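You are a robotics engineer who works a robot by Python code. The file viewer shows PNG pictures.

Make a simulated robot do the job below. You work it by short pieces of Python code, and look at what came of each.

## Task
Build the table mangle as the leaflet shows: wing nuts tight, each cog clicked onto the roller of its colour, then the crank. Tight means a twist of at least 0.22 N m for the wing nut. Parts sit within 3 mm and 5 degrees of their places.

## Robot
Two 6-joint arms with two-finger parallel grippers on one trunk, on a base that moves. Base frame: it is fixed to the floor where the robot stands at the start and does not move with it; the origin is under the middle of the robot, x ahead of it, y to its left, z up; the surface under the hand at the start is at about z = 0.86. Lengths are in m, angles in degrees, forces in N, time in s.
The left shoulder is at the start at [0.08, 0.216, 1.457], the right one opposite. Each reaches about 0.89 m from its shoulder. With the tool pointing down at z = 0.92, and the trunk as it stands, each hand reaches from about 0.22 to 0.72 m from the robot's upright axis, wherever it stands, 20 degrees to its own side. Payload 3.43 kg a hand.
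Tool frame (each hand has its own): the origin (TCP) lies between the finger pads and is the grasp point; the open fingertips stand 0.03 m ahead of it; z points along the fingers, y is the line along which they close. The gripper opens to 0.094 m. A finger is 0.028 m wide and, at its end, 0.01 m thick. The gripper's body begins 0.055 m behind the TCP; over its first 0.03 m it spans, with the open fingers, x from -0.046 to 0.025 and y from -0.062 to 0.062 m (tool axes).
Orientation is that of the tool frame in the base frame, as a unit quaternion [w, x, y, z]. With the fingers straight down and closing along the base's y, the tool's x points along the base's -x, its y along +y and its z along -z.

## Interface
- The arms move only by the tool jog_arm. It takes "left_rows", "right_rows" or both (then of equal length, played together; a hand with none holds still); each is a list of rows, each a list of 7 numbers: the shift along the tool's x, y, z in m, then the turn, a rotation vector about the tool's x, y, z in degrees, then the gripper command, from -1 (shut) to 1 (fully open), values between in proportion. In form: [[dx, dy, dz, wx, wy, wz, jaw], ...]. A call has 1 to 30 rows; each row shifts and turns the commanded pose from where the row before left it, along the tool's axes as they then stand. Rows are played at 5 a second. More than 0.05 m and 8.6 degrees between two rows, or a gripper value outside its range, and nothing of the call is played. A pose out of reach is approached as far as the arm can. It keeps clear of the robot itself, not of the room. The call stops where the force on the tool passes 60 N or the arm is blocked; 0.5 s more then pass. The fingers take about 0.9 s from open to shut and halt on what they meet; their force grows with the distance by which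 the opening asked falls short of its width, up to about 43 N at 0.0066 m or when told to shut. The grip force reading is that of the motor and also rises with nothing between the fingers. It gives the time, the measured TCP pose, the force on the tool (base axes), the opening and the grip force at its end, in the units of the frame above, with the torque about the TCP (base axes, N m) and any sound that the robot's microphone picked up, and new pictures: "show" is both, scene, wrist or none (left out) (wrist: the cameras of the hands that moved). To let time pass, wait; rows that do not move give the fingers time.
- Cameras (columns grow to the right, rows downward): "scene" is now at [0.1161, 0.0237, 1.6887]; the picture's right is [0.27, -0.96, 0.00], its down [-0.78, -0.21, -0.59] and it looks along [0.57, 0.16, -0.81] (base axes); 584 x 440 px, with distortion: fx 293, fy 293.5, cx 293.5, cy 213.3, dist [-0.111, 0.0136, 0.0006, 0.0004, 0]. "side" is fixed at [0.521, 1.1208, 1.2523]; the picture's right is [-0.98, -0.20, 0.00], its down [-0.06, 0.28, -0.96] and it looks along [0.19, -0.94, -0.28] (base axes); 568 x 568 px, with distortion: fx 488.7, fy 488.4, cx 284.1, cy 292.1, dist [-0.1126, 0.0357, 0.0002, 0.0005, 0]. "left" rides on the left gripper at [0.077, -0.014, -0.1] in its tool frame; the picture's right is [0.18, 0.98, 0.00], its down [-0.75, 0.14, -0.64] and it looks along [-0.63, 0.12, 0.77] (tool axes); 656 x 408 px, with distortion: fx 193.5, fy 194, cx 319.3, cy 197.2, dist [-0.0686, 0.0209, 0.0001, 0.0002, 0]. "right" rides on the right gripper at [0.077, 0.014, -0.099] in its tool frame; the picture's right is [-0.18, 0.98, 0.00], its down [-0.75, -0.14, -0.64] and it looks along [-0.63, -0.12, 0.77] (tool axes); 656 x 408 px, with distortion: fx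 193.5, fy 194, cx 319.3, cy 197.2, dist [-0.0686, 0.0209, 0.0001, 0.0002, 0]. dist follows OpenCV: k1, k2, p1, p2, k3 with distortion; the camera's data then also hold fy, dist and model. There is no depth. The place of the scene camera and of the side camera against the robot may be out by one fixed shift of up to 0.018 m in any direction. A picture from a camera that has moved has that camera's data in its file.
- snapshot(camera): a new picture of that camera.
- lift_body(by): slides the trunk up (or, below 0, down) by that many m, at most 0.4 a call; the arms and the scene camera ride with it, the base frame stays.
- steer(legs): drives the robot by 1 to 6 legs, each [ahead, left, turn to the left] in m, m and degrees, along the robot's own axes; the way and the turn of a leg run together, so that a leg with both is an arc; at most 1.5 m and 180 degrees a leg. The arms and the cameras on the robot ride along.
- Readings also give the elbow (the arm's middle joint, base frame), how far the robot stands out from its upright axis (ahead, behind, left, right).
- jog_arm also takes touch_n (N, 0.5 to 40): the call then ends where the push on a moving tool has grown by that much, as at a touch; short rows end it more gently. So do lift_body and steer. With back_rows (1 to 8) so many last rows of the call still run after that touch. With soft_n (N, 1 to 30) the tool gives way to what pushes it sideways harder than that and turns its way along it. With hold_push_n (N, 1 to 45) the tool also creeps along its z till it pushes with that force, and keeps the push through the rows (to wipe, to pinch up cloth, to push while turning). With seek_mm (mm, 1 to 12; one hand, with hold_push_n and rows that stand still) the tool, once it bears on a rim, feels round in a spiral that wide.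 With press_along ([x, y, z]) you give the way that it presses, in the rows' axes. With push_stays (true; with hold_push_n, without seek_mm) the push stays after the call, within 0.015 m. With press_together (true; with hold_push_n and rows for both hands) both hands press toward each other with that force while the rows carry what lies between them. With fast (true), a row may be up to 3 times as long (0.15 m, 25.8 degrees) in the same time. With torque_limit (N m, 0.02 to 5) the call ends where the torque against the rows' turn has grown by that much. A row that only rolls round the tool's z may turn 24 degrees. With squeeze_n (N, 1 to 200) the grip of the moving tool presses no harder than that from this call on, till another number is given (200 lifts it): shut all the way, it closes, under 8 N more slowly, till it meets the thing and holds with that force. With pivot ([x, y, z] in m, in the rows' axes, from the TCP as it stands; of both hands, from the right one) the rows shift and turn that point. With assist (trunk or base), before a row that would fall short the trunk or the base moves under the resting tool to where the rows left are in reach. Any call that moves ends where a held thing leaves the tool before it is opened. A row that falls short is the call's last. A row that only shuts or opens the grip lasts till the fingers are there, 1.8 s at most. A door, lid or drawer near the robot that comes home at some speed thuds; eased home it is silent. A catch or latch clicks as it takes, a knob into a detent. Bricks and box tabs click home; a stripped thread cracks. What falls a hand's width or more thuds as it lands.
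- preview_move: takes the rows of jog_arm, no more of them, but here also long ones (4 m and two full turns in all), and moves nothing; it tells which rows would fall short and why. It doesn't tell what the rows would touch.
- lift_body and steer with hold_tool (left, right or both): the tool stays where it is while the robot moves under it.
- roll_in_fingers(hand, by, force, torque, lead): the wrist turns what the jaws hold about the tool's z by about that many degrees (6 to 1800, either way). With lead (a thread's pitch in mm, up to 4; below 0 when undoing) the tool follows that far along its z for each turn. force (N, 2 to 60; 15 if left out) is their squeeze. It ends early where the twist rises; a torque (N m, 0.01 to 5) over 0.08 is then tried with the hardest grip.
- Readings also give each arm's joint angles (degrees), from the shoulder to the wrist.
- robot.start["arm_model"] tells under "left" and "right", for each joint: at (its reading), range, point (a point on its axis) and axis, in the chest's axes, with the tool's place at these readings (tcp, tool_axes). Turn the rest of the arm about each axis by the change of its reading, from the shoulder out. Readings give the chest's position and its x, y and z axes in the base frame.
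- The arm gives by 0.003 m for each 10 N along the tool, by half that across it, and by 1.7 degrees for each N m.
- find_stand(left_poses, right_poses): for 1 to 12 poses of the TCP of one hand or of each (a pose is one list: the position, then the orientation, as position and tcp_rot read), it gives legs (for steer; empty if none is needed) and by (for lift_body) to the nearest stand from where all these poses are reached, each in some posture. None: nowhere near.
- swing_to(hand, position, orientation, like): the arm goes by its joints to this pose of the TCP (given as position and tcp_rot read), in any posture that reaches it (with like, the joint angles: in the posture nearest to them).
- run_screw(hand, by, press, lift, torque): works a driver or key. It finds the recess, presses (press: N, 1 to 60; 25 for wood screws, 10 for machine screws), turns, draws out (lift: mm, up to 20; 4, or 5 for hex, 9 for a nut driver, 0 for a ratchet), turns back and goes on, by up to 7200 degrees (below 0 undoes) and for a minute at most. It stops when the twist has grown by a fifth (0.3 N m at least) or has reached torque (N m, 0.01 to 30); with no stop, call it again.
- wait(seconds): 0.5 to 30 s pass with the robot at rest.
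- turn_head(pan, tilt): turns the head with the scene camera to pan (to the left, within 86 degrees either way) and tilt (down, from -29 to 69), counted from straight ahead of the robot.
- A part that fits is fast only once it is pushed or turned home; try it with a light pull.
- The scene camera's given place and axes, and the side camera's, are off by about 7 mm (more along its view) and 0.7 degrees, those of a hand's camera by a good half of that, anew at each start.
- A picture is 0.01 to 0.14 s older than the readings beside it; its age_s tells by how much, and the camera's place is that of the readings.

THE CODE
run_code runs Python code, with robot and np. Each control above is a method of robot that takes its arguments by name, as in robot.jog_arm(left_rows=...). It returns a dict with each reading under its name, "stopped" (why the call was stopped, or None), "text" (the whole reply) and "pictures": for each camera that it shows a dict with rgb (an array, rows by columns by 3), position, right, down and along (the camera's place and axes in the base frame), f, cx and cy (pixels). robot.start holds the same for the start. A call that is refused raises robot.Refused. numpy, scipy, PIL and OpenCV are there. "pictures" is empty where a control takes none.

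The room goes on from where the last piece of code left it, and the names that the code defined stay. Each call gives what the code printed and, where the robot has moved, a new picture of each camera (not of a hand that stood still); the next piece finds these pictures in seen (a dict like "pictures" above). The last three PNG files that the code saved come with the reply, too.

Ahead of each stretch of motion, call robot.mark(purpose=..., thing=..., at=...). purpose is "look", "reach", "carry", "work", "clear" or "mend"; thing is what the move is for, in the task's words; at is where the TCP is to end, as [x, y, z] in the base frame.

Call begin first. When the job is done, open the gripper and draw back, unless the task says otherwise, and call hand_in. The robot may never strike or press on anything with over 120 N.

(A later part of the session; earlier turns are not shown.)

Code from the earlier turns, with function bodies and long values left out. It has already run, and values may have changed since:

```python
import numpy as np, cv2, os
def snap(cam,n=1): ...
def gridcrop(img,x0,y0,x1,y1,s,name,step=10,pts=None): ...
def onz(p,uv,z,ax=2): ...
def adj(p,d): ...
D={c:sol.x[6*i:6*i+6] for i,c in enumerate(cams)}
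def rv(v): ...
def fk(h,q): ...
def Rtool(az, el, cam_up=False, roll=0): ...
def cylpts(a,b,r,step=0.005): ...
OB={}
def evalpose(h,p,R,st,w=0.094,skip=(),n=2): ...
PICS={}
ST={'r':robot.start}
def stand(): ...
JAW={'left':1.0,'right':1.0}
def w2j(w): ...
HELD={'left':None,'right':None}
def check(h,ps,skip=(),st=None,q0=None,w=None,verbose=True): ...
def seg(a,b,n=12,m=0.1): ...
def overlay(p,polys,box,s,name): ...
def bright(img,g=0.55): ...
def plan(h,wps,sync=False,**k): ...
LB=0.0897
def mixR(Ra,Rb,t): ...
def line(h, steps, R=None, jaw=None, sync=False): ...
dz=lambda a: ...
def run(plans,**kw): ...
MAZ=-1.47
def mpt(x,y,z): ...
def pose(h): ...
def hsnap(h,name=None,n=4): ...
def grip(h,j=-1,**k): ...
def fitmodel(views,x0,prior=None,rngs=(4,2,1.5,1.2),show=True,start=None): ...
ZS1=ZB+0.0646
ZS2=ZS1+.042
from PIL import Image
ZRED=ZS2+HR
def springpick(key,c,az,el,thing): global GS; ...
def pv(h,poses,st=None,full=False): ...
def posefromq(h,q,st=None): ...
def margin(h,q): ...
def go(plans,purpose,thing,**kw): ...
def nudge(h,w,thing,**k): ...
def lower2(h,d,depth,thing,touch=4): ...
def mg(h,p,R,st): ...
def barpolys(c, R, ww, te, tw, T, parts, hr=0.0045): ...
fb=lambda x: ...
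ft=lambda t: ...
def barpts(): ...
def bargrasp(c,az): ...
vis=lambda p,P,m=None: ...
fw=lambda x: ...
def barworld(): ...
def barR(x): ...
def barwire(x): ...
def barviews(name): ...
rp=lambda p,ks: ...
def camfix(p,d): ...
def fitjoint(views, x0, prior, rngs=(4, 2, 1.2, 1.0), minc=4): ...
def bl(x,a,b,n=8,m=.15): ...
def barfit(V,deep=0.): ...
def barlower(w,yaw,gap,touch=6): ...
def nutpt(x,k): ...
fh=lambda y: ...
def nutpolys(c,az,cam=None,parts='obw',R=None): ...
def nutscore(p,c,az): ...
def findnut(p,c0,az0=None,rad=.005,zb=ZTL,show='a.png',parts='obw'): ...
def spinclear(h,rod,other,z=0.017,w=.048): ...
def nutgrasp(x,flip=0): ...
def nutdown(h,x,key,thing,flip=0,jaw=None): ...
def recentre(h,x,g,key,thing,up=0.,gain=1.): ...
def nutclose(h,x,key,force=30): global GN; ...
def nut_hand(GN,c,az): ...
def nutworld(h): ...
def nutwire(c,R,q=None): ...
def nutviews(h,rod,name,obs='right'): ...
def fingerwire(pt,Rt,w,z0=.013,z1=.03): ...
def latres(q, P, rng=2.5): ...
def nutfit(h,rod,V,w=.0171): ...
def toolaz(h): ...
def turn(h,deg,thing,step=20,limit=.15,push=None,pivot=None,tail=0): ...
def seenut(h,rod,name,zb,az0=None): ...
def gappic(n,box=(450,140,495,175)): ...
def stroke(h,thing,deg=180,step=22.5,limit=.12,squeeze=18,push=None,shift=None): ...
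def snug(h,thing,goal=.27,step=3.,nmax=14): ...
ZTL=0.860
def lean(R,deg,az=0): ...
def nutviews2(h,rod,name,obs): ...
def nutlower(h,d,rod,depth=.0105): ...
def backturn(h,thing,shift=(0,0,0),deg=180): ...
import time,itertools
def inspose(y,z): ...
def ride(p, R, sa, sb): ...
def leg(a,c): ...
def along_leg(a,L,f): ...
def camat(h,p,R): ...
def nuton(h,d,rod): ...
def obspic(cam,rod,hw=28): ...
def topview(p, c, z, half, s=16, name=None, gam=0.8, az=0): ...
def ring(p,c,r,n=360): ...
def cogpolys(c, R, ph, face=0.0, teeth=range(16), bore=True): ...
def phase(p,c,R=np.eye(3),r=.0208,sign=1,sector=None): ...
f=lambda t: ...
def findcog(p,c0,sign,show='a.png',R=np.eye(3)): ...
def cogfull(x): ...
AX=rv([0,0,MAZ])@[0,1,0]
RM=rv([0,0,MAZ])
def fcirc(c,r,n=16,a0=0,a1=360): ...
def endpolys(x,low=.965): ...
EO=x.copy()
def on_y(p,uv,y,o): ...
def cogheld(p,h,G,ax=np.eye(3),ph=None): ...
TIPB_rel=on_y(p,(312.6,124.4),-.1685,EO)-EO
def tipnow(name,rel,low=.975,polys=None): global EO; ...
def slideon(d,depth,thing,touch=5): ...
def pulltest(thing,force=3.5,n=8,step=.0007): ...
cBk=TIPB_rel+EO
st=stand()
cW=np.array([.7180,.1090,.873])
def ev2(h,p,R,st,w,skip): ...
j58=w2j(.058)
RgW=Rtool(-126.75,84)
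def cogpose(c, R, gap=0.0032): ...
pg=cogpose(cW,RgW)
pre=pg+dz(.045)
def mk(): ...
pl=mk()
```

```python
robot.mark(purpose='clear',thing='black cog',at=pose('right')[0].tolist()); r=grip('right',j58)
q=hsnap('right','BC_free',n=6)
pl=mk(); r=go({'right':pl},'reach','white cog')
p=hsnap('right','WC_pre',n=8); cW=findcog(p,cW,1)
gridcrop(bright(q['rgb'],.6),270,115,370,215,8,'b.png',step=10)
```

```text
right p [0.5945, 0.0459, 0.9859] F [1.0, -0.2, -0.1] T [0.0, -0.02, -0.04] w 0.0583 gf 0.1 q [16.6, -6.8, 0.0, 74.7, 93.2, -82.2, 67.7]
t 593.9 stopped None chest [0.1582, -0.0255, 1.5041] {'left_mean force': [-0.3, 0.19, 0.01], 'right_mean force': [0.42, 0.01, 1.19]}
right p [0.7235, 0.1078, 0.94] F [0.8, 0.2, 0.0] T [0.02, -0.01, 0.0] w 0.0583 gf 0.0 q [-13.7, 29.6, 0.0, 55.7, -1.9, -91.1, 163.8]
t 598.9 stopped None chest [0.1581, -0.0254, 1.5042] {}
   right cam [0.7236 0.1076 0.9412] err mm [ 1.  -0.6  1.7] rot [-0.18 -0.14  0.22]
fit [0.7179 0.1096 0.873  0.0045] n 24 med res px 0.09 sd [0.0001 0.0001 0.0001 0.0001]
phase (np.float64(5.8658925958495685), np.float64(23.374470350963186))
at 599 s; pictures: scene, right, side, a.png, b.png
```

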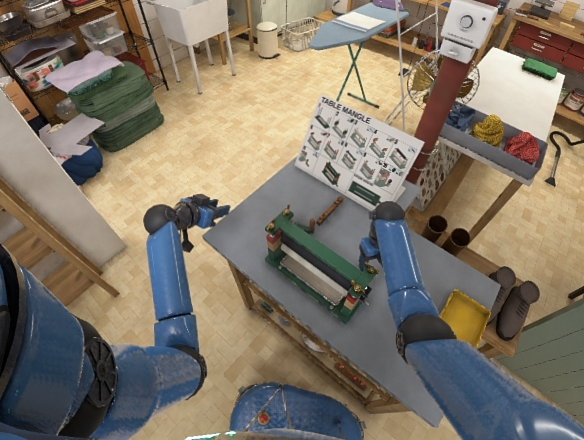

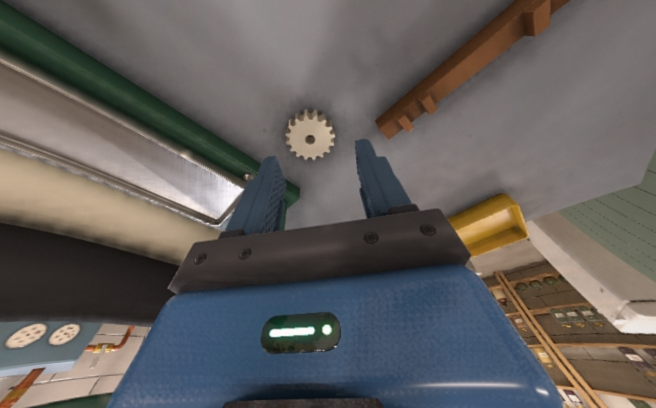

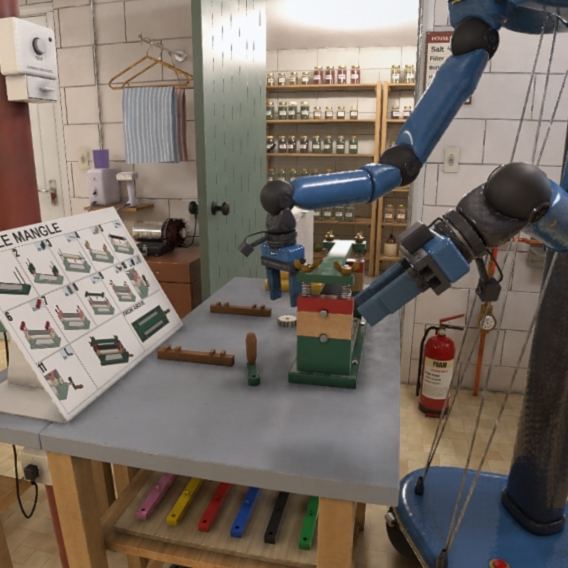

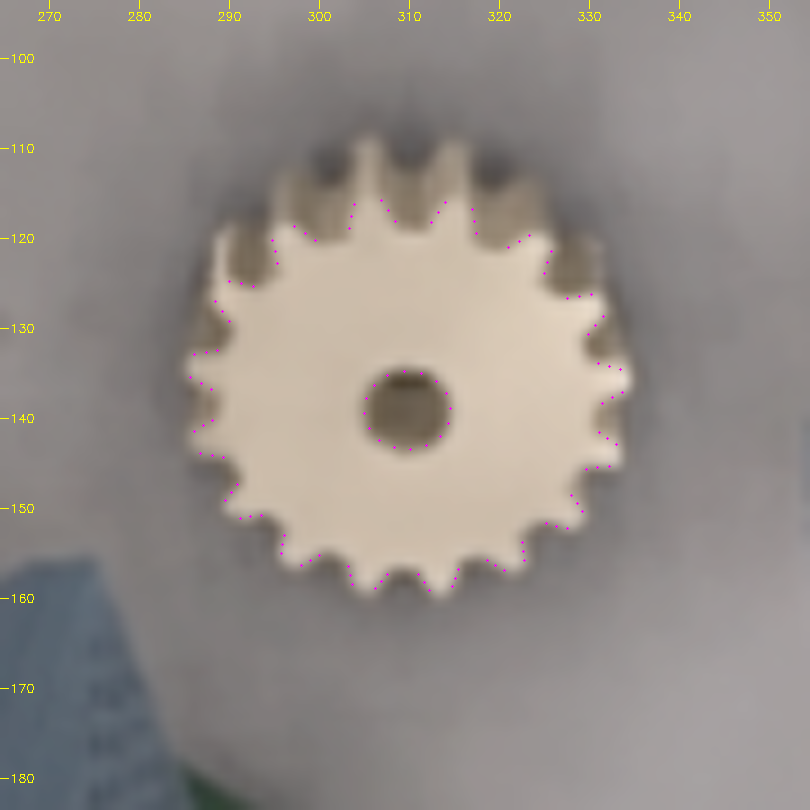

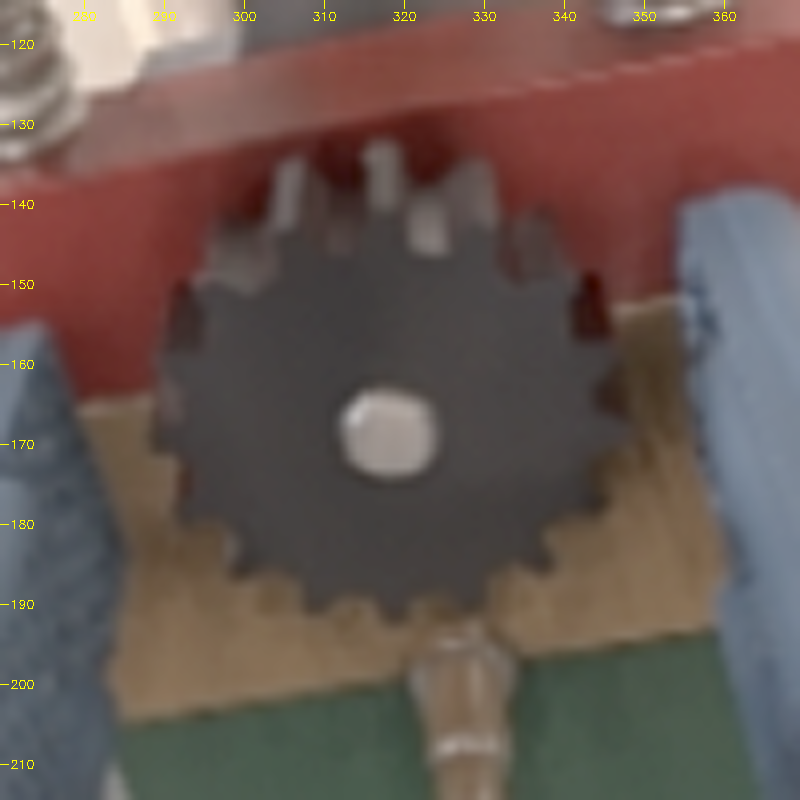

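```python
pg=cogpose(cW,RgW); pl=plan('right',[(pg+dz(.018),RgW,None,0.09),(pg,RgW,None,0.04)],sync=True,blend=0.4); check('right',pl[2],skip=('wcog',))
r=go({'right':pl},'reach','white cog'); p2=hsnap('right','WC_in',n=8); c2=findcog(p2,cW,1); pt,Rt=pose('right'); g=Rt.T@(c2-dz(.0055)-pt); print('cog middle in tool mm',(g*1000).round(2),'lowest corner over table',(pt[2]-.03*abs(Rt[2,2])-.014*abs(Rt[2,0])-ZTL)*1000)
if not r['stopped'] and abs(g[1])<.002 and abs(g[0])<.003:
    robot.mark(purpose='reach',thing='white cog',at=pt.tolist()); r=grip('right',squeeze_n=200)
    p3=hsnap('right','WC_held',n=8); pt,Rt=pose('right'); c0=pt+Rt@((Rt.T@(c2-pt))*[1,0,1])
    x=fitmodel([(p3,cogfull)],np.r_[c0[:2],.8732,5.9,.987,.0135],np.array([.002,.002,.00001,3,.02,.002]),rngs=(2,1.5,1.2)); print('in tool',(Rt.T@(x[:3]-pt)*1000).round(2))
    pb=dict(p3); pb['rgb']=bright(p3['rgb'],.8); overlay(pb,cogfull(x),(275,125,365,215),10,'a.png')
```

```text
right rows 6 ikerr 0.0000 margin 7 maxdq 4 q [-14, 33, 0, 41, -2, -80, 165] [(2, 'f+', 'table', 5), (9, 'fore', 'nutFR', 5), (17, 'box', 'W_R', 5), (18, 'box', 'R_R', 2), (18, 'fore', 'rodFR', 5)]
right p [0.7196, 0.1126, 0.8934] F [0.7, -0.2, -0.8] T [-0.03, 0.0, -0.01] w 0.0583 gf 0.1 q [-14.1, 33.4, 0.0, 40.3, -1.3, -79.6, 164.9]
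t 600.5 stopped None chest [0.1582, -0.0252, 1.5042] {}
   right cam [0.7196 0.1125 0.8935] err mm [ 0.1  0.8 -1.1] rot [ 0.12  0.28 -0.31]
fit [0.7184 0.1107 0.873  0.0045] n 24 med res px 0.03 sd [0.0001 0.0001 0.0001 0.0001]
phase (np.float64(5.637046370060749), np.float64(18.737819913127034))
cog middle in tool mm [ 0.62  0.21 26.04] lowest corner over table 2.1445325500804024
right p [0.7206, 0.1131, 0.8936] F [-0.2, 0.2, 0.3] T [-0.03, 0.03, -0.02] w 0.0401 gf 42.8 q [-14.1, 33.7, 0.0, 39.8, -1.3, -79.5, 164.9]
t 601.8 stopped None chest [0.1583, -0.0252, 1.5042] {'left_mean force': [-0.1, -0.05, -0.06], 'right_mean force': [0.14, -0.13, 0.08]}
fit [0.7187 0.1107 0.8732 5.9505 1.0004 0.0135] n 82 med res px 0.13 sd [0.     0.     0.     0.1079 0.0034 0.0003]
in tool [-0.62 -0.05 20.88]
at 602 s; pictures: scene, right, side, a.png
```

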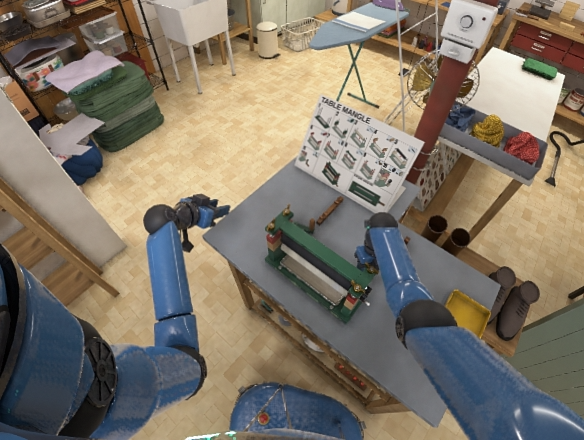

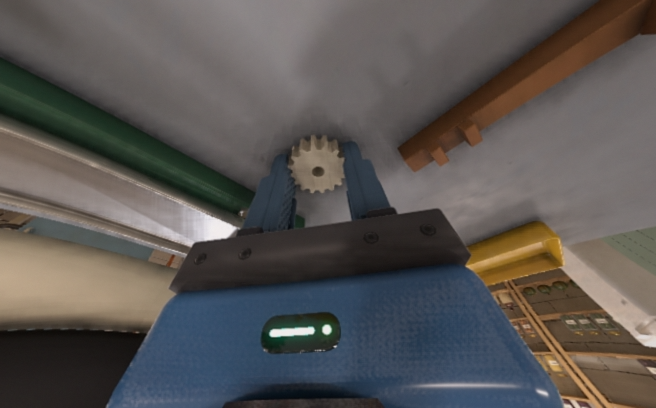

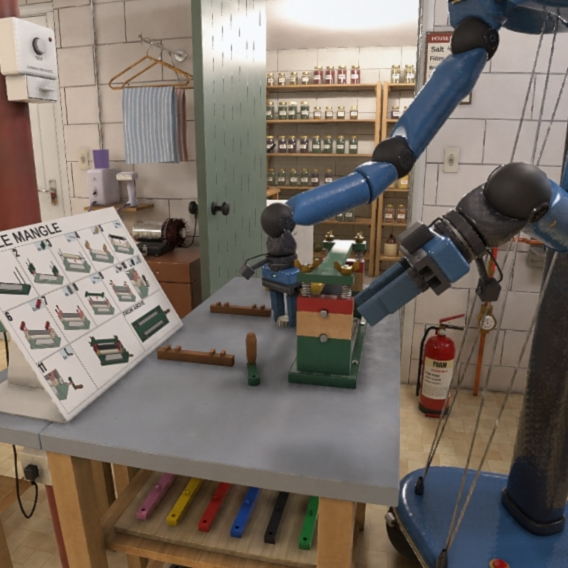

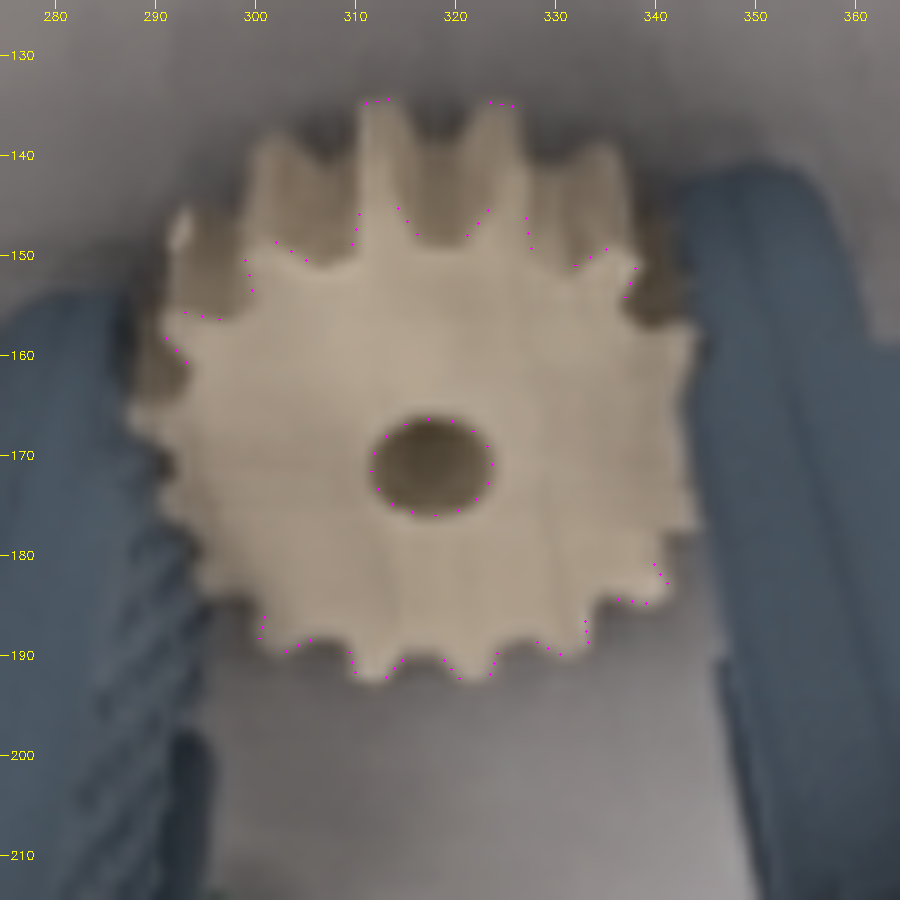

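```python
pt,Rt=pose('right'); azW=toolaz('right'); Rnow=rv([0,0,azW+180]); Rtar=np.c_[[0,0,1.],-RM[:,0],-AX]
RINW=Rtar@Rnow.T@Rt; GCW=Rt.T@(x[:3]-dz(.0135)-pt); CRW=Rt.T@Rnow; print(GCW,RINW,'phase',(x[3]-azW-180)%22.5)
HELD['right']=cylpts(GCW,Rt.T@(x[:3]-pt),.0227,.004); OB.pop('wcog',None)
pn=adj(PICS['BC_near'],D['right']); pf=adj(PICS['BC_free'],D['right']); ims=[]
for q in (pn,pf): gridcrop(bright(q['rgb'],.7),312,184,342,229,20,'a.png',step=2); ims.append(np.array(Image.open('a.png')))
Image.fromarray(np.hstack(ims)).save('a.png')
```

```text
[0.0008 0.     0.0343] [[ 0.0027  0.9998  0.0192]
 [ 0.1065 -0.0194  0.9941]
 [ 0.9943 -0.0007 -0.1065]] phase 20.47131253646836
at 602 s; pictures: a.png
```

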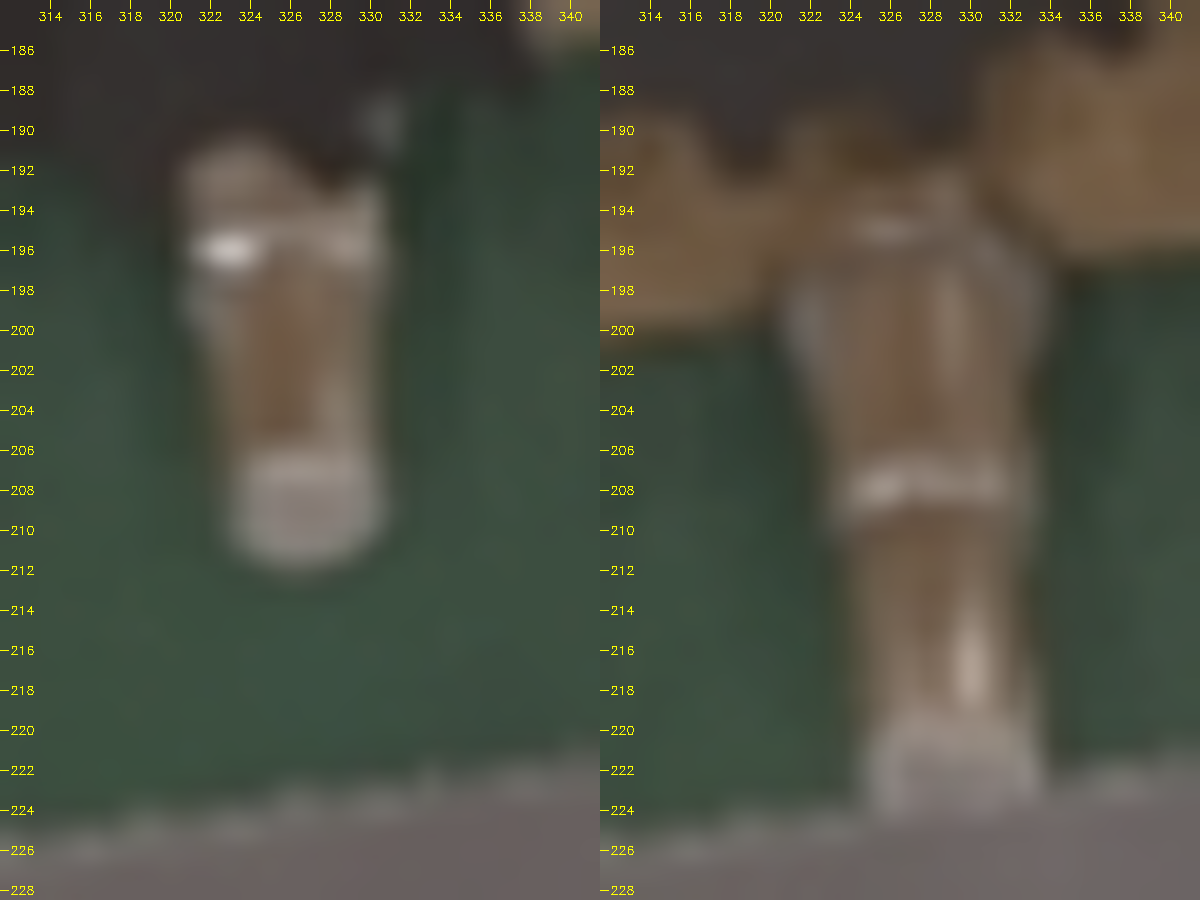

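```python
t=onz(pn,(326.8,209.3),ZS1+EO[2]-.0005); TIPW_rel=t-EO; print(t,RM.T@(TIPW_rel-mpt(0,0,0)),RM.T@(TIPB_rel-mpt(0,0,0)))
pe=TIPW_rel+EO-.007*AX-RINW@GCW; p0,R0=pose('right')
wps=[(p0+dz(.045)+[.003,-.003,0],R0,None,0.10),((.733,.04,.975),mixR(R0,RINW,.1),None,0.16),((.66,-.018,.975),mixR(R0,RINW,.58),None,0.16),(pe-.018*AX,RINW,None,.12),(pe,RINW,None,0.05)]
pl=plan('right',wps,sync=True,om=38); check('right',pl[2][2:]); print(pv('right',[(a,b_) for a,b_,c in pl[2]])); print(ev2('right',pe+AX*.036,RINW,st,.04,('WROLL',)))
```

```text
[0.5969 0.0532 0.9454] [-0.0001 -0.1838  0.9436] [-0.0004 -0.1685  0.9852]
right rows 19 ikerr 0.0000 margin 8 maxdq 11 q [24, -5, 0, 70, 85, -86, 65] [(10, 'f-', 'WROLL', 18), (20, 'box', 'R_R', 0), (20, 'box', 'W_R', 0), (22, 'held', 'bcogOn', 18), (24, 'box', 'TOP', 0)]
ok
([16, -5, 0, 69, 88, -80, 65], 35, [(3, 'f+', 'W_R'), (3, 'f-', 'W_R'), (4, 'f+', 'G_R')])
at 602 s; pictures: scene, side
```

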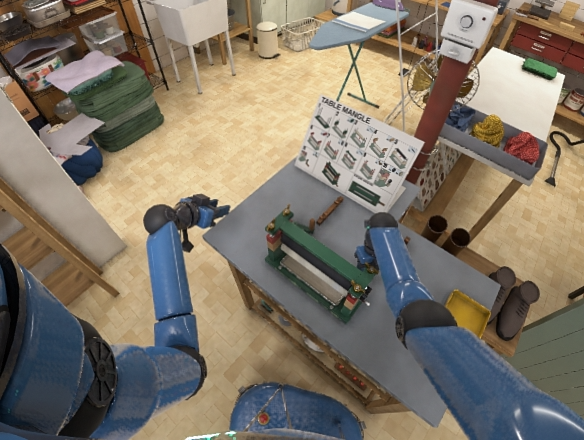

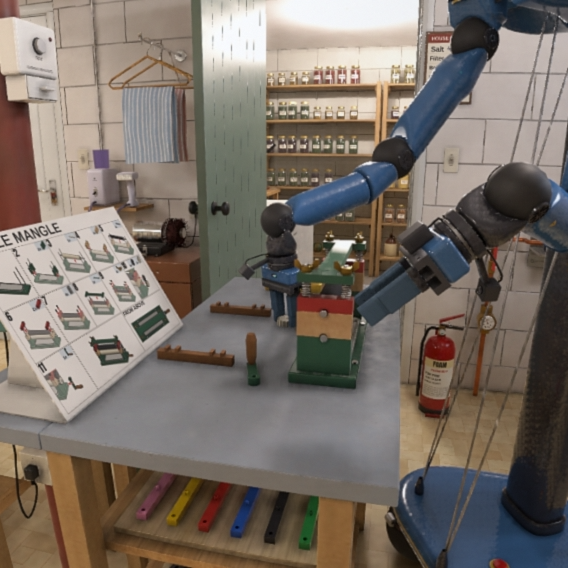

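```python
r=go({'right':pl},'carry','white cog')
GC=GCW.copy()
def endpolys2(x):
    o=np.array(x[:3]); M=lambda a,b,c:mpt(a,b,c)+o; S=lambda a,b,n=8:seg(M(*a),M(*b),n,.08); w=LB/2
    return [S((-w,-.152,ZRED),(-.018,-.152,ZRED)),S((w,-.152,ZRED),(.018,-.152,ZRED)),S((-w,-.152,ZS2),(-.027,-.152,ZS2),6),S((w,-.152,ZS2),(.027,-.152,ZS2),6),S((-w,-.152,ZRED),(-w,-.152,.955),12),S((w,-.152,ZRED),(w,-.152,.955),12)]
d=tipnow('WC_near',TIPW_rel,polys=endpolys2)
p=adj(PICS['WC_near'],D['right']); pt,Rt=pose('right'); pb=dict(p); pb['rgb']=bright(p['rgb'],.7)
cb=TIPB_rel+EO+AX*0.0005; Rb=np.c_[[0,0,1.],-RM[:,0],-AX]
xb=fitmodel([(p,lambda x:cogpolys(cb+Rb@[x[0],x[1],0],Rb,x[2],teeth=[0,1,2,3,12,13,14,15]))],[0.00001,0.00001,12.9],np.array([.001,.001,4]),rngs=(2,1.5,1.2))
overlay(pb,cogpolys(cb+Rb@[xb[0],xb[1],0],Rb,xb[2])+cogpolys(pt+Rt@GC+Rt@CRW@[0,0,.0135],Rt@CRW,20.47),(265,70,365,200),8,'b.png')
```

```text
right p [0.5943, 0.0117, 0.9477] F [0.6, 1.2, -0.5] T [-0.01, -0.01, -0.01] w 0.0401 gf 42.8 q [23.7, -5.3, 0.0, 69.7, 84.8, -86.7, 64.5]
t 606.3 stopped None chest [0.1581, -0.0253, 1.5042] {}
   right cam [0.5948 0.0115 0.9477] err mm [-1.3 -0.5 -0.5] rot [ 0.04 -0.12  0.22]
fit [0.001  0.0016 0.0013] n 49 med res px 0.22 sd [0.0001 0.0003 0.0001]
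part face - tip (mangle x,y,z) mm [-1.42 -6.53 -0.01] tool axis [-0.57 -6.06]
fit [ 0.0006  0.0004 12.283 ] n 62 med res px 0.39 sd [0.     0.0001 0.1767]
at 606 s; pictures: scene, right, side, a.png, b.png
```

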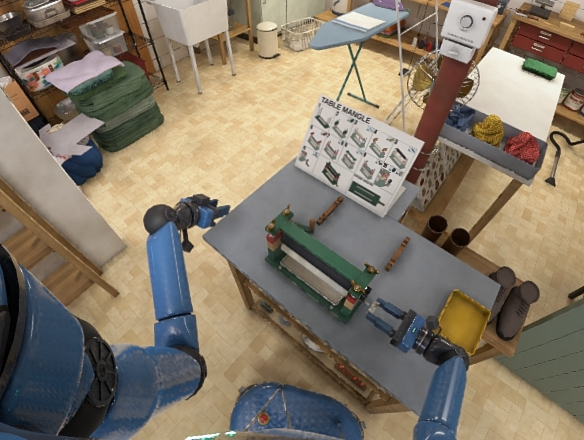

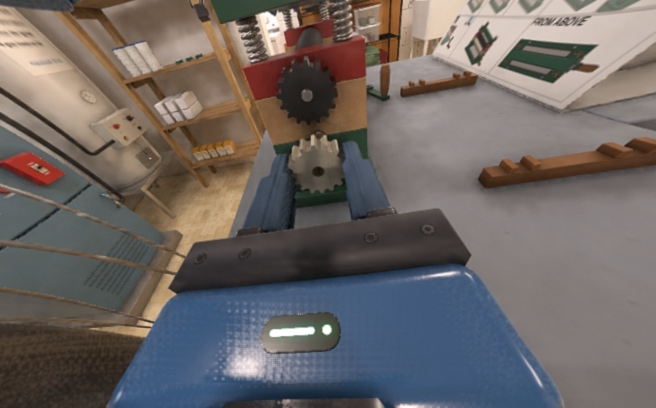

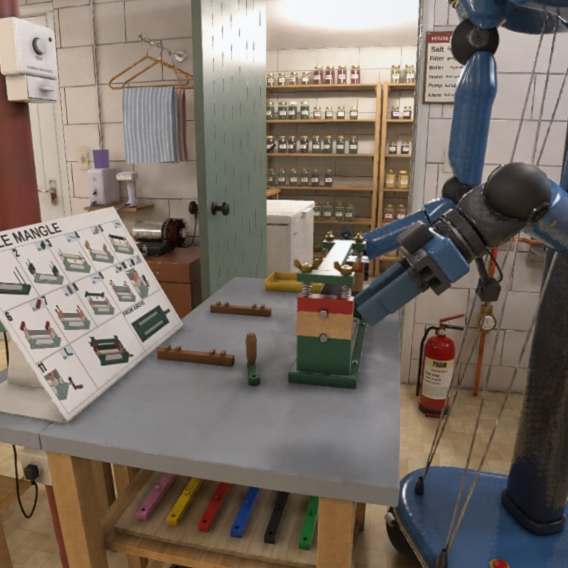

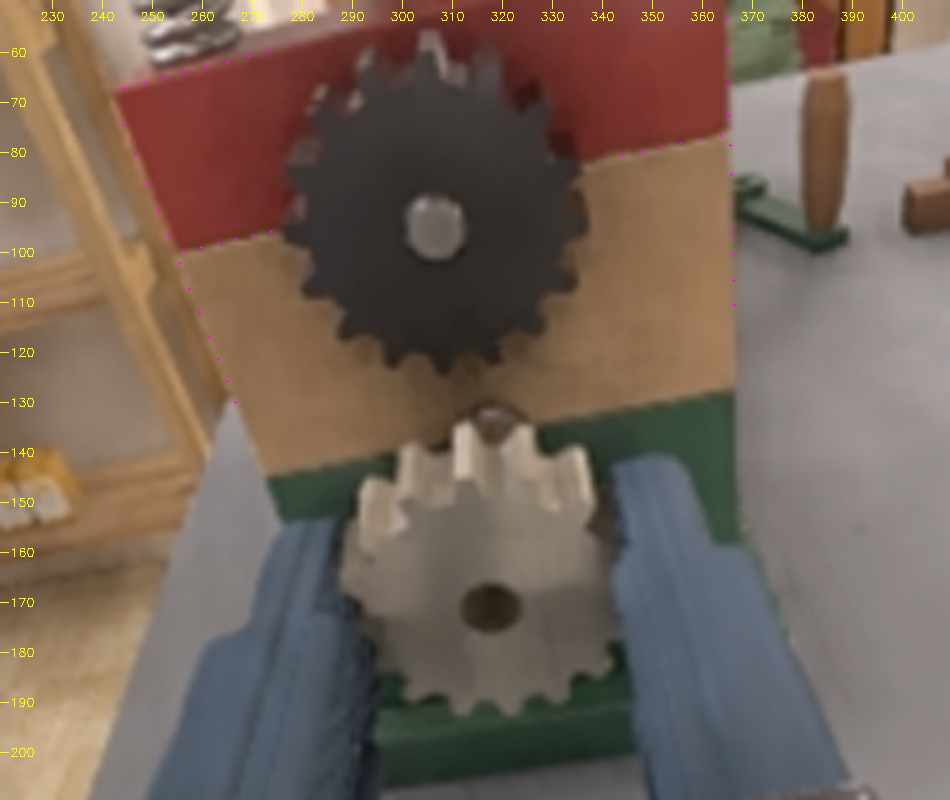

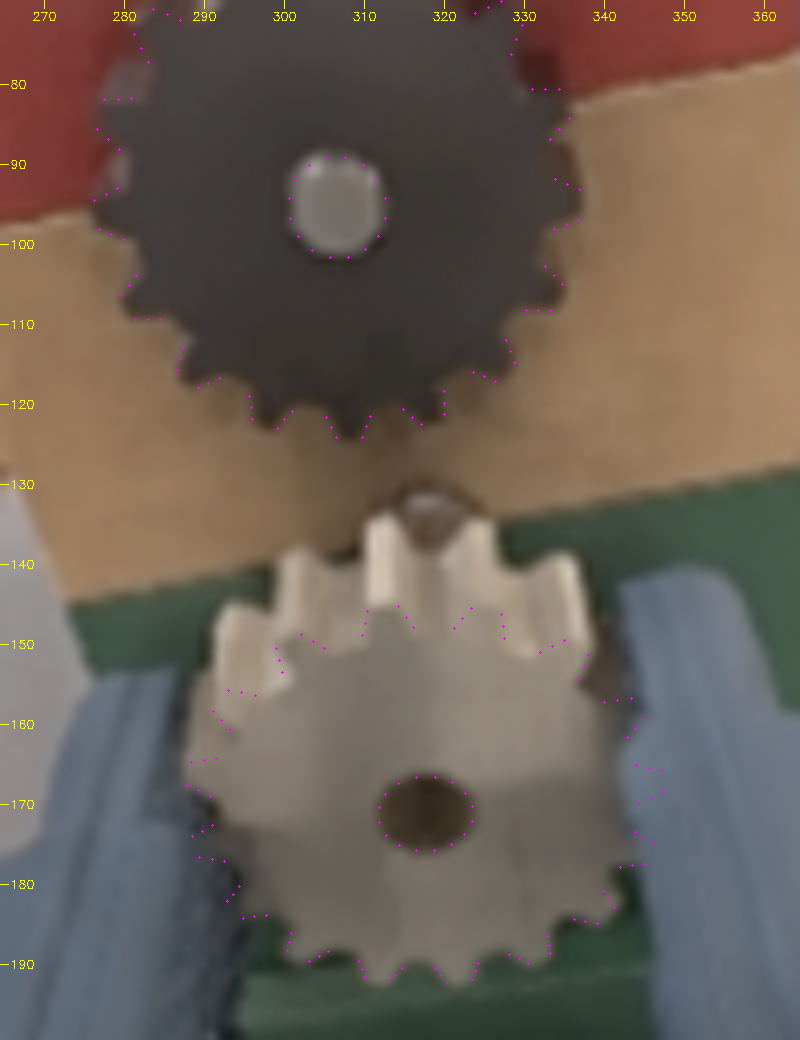

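```python
yTW=(pose('right')[0]@AX)-d[1]
b=slideon(d,.030,'white cog')
q=hsnap('right','WC_on',n=8); gridcrop(bright(q['rgb'],.7),260,80,380,215,7,'a.png',step=10)
```

```text
right p [0.5955, 0.0323, 0.9483] F [-0.1, 0.9, -0.9] T [0.0, -0.01, -0.03] w 0.0401 gf 43.1 q [19.4, -4.8, 0.0, 69.3, 86.6, -83.0, 64.9]
t 609.5 stopped stopped in row 13 (right hand): the force on the tool changed by as much as was asked; the commanded pose now lies on the row's line, as far along as the tool got chest [0.1586, -0.0257, 1.5051] {}
   right cam [0.5967 0.0325 0.9487] err mm [-1.3  0.   0.5] rot [-0.03 -0.04  0.29]
face past the tip mm 14.5
at 610 s; pictures: scene, right, side, a.png
```

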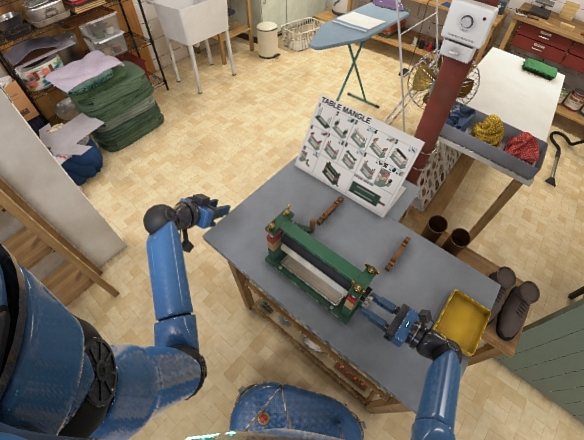

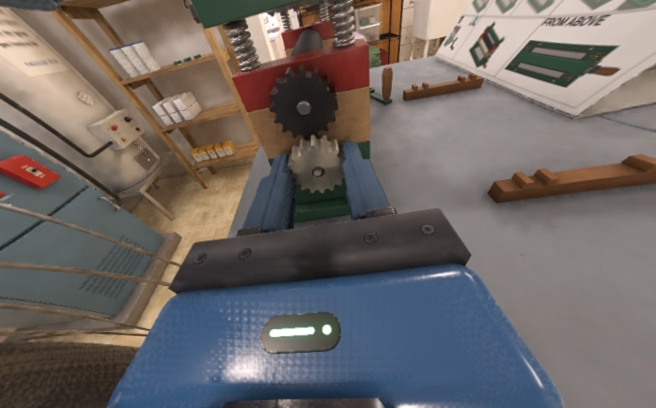

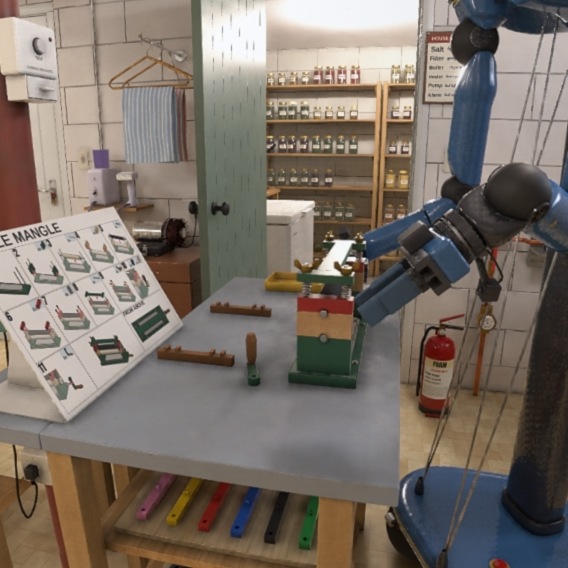

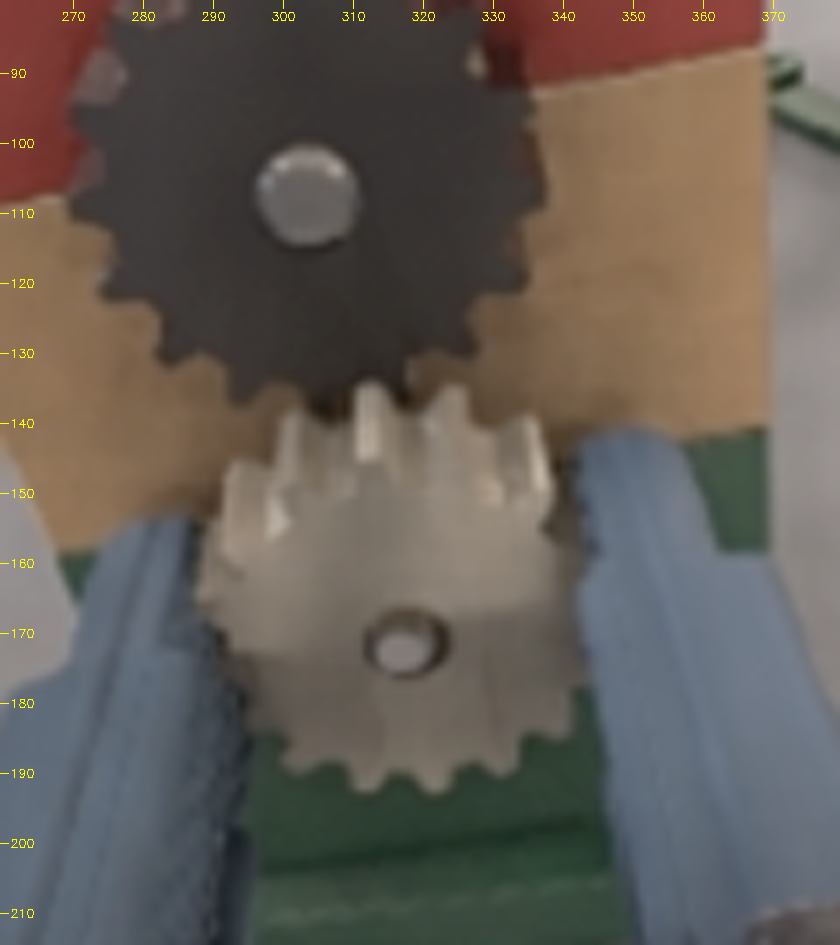

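```python
w=RM@[-.0007,0,-.0002]; pl=line('right',[w*.6-AX*.0005,w*.4,AX*.001]+[AX*.002]*8); p0=pose('right')[0]
robot.mark(purpose='carry',thing='white cog',at=(p0+w+AX*.014).tolist()); r=run({'right':pl},touch_n=5); print('face past the tip mm',(pose('right')[0]@AX-yTW)*1000)
q=hsnap('right','WC_on2',n=8); gridcrop(bright(q['rgb'],.7),260,80,380,215,7,'a.png',step=10)
```

```text
right p [0.596, 0.0466, 0.9459] F [-0.9, -2.9, 1.2] T [-0.01, -0.05, 0.03] w 0.0401 gf 43.0 q [16.3, -4.5, 0.0, 68.8, 88.0, -80.1, 64.8]
t 612.1 stopped None chest [0.1576, -0.0268, 1.5034] {'heard': 'snap'}
   right cam [0.5967 0.0468 0.9467] err mm [-1.  -2.2 -1.3] rot [ 0.01 -0.12  0.2 ]
face past the tip mm 28.74901145230075
at 612 s; pictures: scene, right, side, a.png
```

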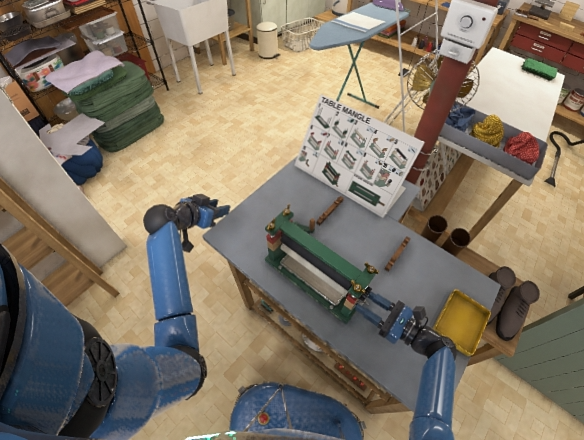

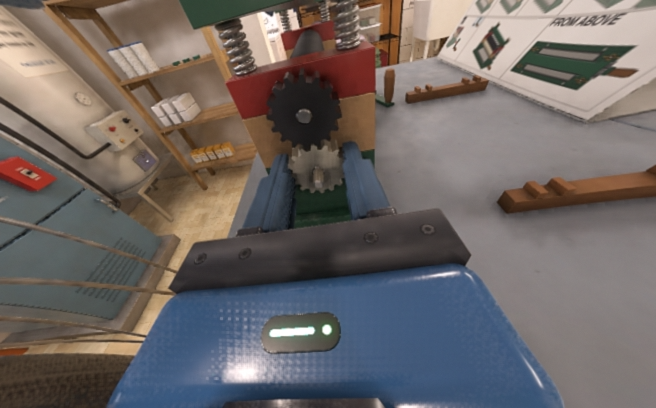

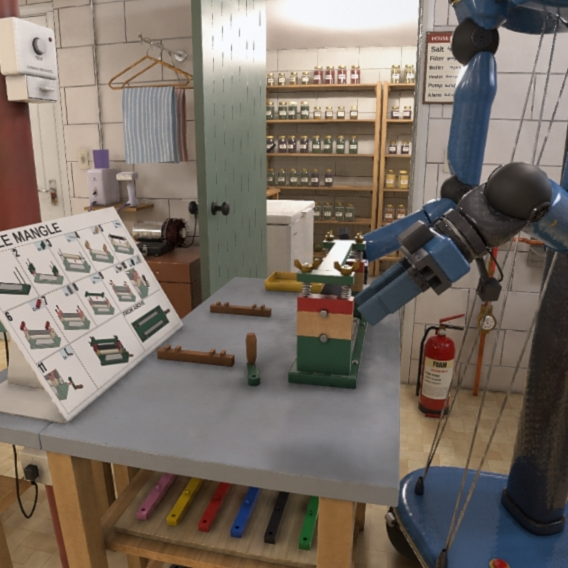

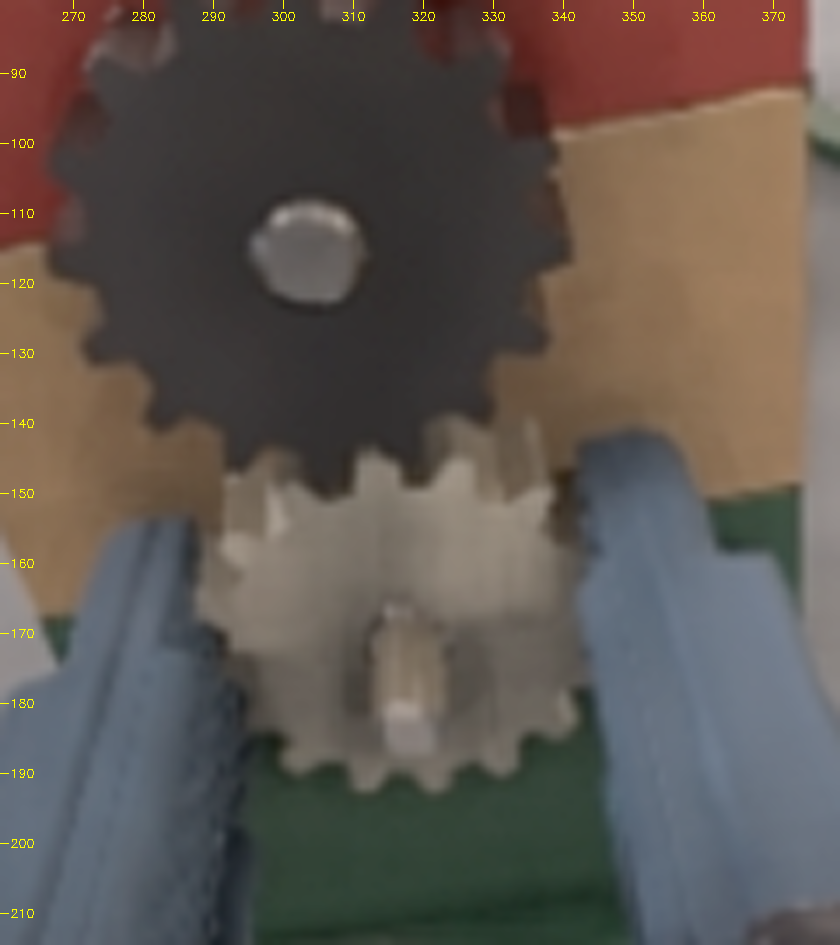

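```python
r=pulltest('white cog',force=6.5,n=9); print('face past the tip mm',(pose('right')[0]@AX-yTW)*1000)
q=hsnap('right','WC_pull',n=8); gridcrop(bright(q['rgb'],.7),260,80,380,215,7,'a.png',step=10)
```

```text
right p [0.5959, 0.0446, 0.947] F [-0.2, 0.5, 0.1] T [0.0, -0.01, -0.01] w 0.0401 gf 42.9 q [16.8, -4.6, 0.0, 68.9, 87.8, -80.5, 64.8]
t 614.7 stopped stopped in row 9 (right hand): the force on the tool changed by as much as was asked; the commanded pose now lies on the row's line, as far along as the tool got chest [0.158, -0.0265, 1.5034] {}
   right cam [0.5968 0.0444 0.9473] err mm [-0.7  0.  -0.7] rot [ 0.04 -0.08  0.2 ]
came back mm 2.33
face past the tip mm 26.415892487243152
at 615 s; pictures: scene, side, a.png
```

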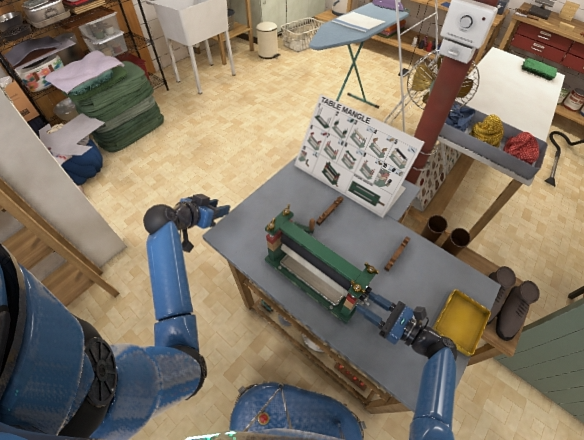

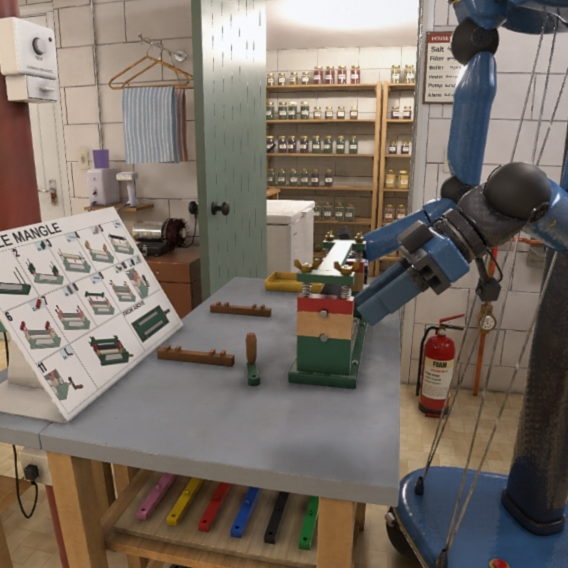

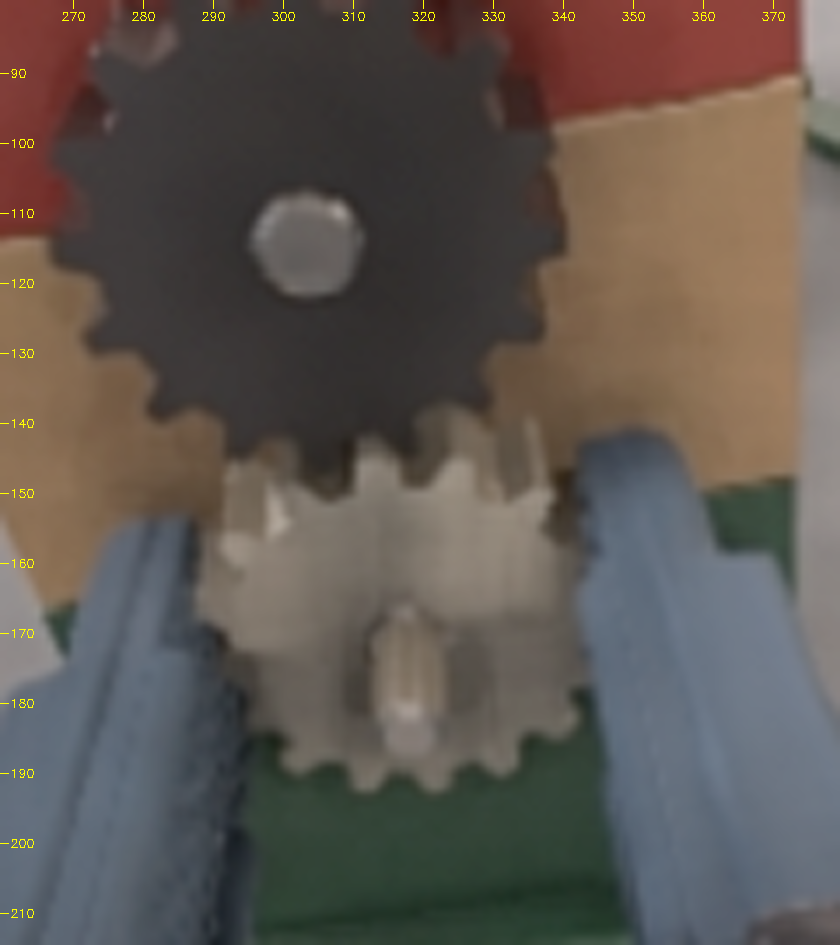

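```python
cWk=TIPW_rel+EO+AX*.013; OB['wcogOn']=cylpts(cWk,cWk+AX*.0135,.0227,.003); HELD['right']=None; OB.pop('arm',None)
P=(OB['base']-mpt(0,0,0))@RM; print('base',P.min(0),P.max(0))
cK=np.array([.7174,.4069,.873]); azK=-72.5
res=[]; t0=time.time()
for sx,sy,hd,sz,t in itertools.product((.16,.18),(.04,.08,.12,.16,.20),(16,23.5,32),(1.505,1.47,1.44),(0,8)):
    st=(sx,sy,hd,sz); R=Rtool(azK,90-t); pg=cogpose(cK,R)
    m=mg('right',pg,R,st)
    if m<5: continue
    e=evalpose('right',pg,R,st,w=.04,skip=('crank','table'),n=1); m2=mg('right',pg+dz(.05),R,st)
    Ri=Rtool(90+MAZ,t,cam_up=True); mi=[mg('right',TIPW_rel+EO+AX*k-Ri@[0,0,.034],Ri,st) for k in (-.03,.015)]
    res.append((e[2][0][0],m,m2,mi,st,t,e[2][0][1:],e[0]))
res.sort(key=lambda r:-min(r[0],12)-min(min(r[3]),8)*1.0+20*abs(r[4][1]+.025))
for x_ in res[:22]: print(x_)
print(time.time()-t0)
```

```text
base [-0.0569 -0.1673  0.859 ] [0.0593 0.1628 0.885 ]
(3, 13, 27, [-6, 2], (0.18, 0.08, 32, 1.44), 0, ('fore', 'nutFL'), [-21, 48, 0, 25, 0, -73, 125])
(5, 12, 33, [-6, -4], (0.16, 0.2, 23.5, 1.505), 0, ('fore', 'nutFL'), [-20, 42, 0, 24, 0, -66, 116])
(3, 9, 28, [-6, 1], (0.18, 0.12, 23.5, 1.44), 0, ('fore', 'nutFL'), [-27, 50, 0, 21, 0, -71, 123])
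(6, 10, 29, [-8, -4], (0.18, 0.2, 23.5, 1.505), 8, ('fore', 'nutFL'), [-24, 43, 0, 22, -7, -69, 123])
(3, 13, 30, [-8, -2], (0.16, 0.12, 32, 1.47), 0, ('fore', 'nutFL'), [-17, 45, 0, 25, 0, -70, 121])
(2, 10, 24, [-7, 0], (0.18, 0.16, 16, 1.44), 0, ('fore', 'nutFL'), [-31, 50, 0, 22, 0, -71, 120])
(3, 18, 32, [-9, -5], (0.16, 0.16, 32, 1.505), 0, ('fore', 'nutFL'), [-14, 39, 0, 30, 0, -69, 118])
(4, 15, 28, [-10, -5], (0.18, 0.16, 32, 1.505), 8, ('fore', 'nutFL'), [-18, 41, 0, 27, -7, -72, 125])
(0, 9, 24, [-8, -2], (0.16, 0.16, 23.5, 1.44), 8, ('fore', 'nutFL'), [-25, 50, 0, 21, -7, -76, 123])
(0, 9, 24, [-8, -3], (0.16, 0.2, 16, 1.44), 8, ('fore', 'nutFL'), [-30, 50, 0, 21, -7, -75, 120])
(0, 25, 27, [-10, -4], (0.18, 0.12, 32, 1.47), 0, ('fore', 'nutFL'), [-18, 39, 0, 37, 0, -76, 123])
(0, 24, 30, [-9, -6], (0.18, 0.2, 23.5, 1.505), 0, ('fore', 'nutFL'), [-21, 36, 0, 36, 0, -72, 117])
(-3, 14, 23, [-8, -2], (0.16, 0.12, 32, 1.44), 8, ('fore', 'nutFL'), [-19, 47, 0, 26, -7, -78, 126])
(-1, 22, 28, [-10, -4], (0.18, 0.16, 23.5, 1.47), 0, ('fore', 'nutFL'), [-24, 41, 0, 34, 0, -74, 120])
(0, 28, 29, [-11, -7], (0.18, 0.16, 32, 1.505), 0, ('fore', 'nutFL'), [-15, 34, 0, 40, 0, -73, 120])
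(-2, 21, 27, [-9, -4], (0.18, 0.2, 16, 1.47), 0, ('fore', 'nutFL'), [-28, 41, 0, 33, 0, -74, 117])
(-3, 27, 26, [-10, -7], (0.16, 0.2, 32, 1.505), 8, ('fore', 'nutFL'), [-14, 34, 0, 39, -7, -77, 120])
(-5, 25, 24, [-9, -3], (0.16, 0.16, 23.5, 1.44), 0, ('fore', 'nutFL'), [-23, 42, 0, 37, 0, -79, 119])
(-5, 28, 23, [-10, -3], (0.16, 0.12, 32, 1.44), 0, ('fore', 'nutFL'), [-17, 40, 0, 40, 0, -80, 121])
(-4, 21, 24, [-10, -5], (0.16, 0.2, 23.5, 1.47), 8, ('fore', 'nutFL'), [-23, 41, 0, 33, -7, -78, 120])
(-4, 35, 27, [-10, -8], (0.16, 0.2, 32, 1.505), 0, ('fore', 'nutFL'), [-11, 30, 0, 47, 0, -76, 115])
(-6, 24, 25, [-9, -4], (0.16, 0.2, 16, 1.44), 0, ('fore', 'nutFL'), [-27, 42, 0, 36, 0, -78, 115])
2.0542986392974854
at 615 s; pictures: none, as the robot has not moved
```

```python
st=stand(); s=adj(snap('scene',6),D['scene']); s2=adj(snap('side',6),D['side'])
def armaxis(h,q=None,st=None):
    st=st or stand(); q=np.array(ST['r'][h+'_joint angles'],float) if q is None else q
    return fk(h,q)[2]@rv([0,0,st[2]]).T+np.array([st[0],st[1],st[3]])
def sil(cam,a,b,r,n=14):
    u=(b-a)/np.linalg.norm(b-a); w=np.cross(u,cam['position']-a); w/=np.linalg.norm(w); return [seg(a+k*r*w,b+k*r*w,n,0) for k in (1,-1)]
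A=armaxis('left'); print(A.round(3))
overlay(s,sil(s,A[5],A[3],.03)+sil(s,A[5],A[3],.05)+[seg(A[5],A[3],14,0)],(120,185,260,395),5,'a.png')
A=armaxis('right'); print(A.round(3))
overlay(s,sil(s,A[5],A[3],.03)+sil(s,A[5],A[3],.05)+[seg(A[5],A[3],14,0)],(380,300,500,440),7,'b.png')
```

```text
[[0.145 0.203 1.606]
 [0.145 0.203 1.504]
 [0.149 0.209 1.395]
 [0.18  0.252 1.144]
 [0.242 0.341 1.137]
 [0.361 0.511 1.196]
 [0.414 0.519 1.151]]
[[ 0.317 -0.193  1.606]
 [ 0.317 -0.193  1.504]
 [ 0.308 -0.194  1.395]
 [ 0.325 -0.192  1.139]
 [ 0.4   -0.183  1.062]
 [ 0.593 -0.16   0.968]
 [ 0.594 -0.09   0.961]]
at 615 s; pictures: a.png, b.png
```

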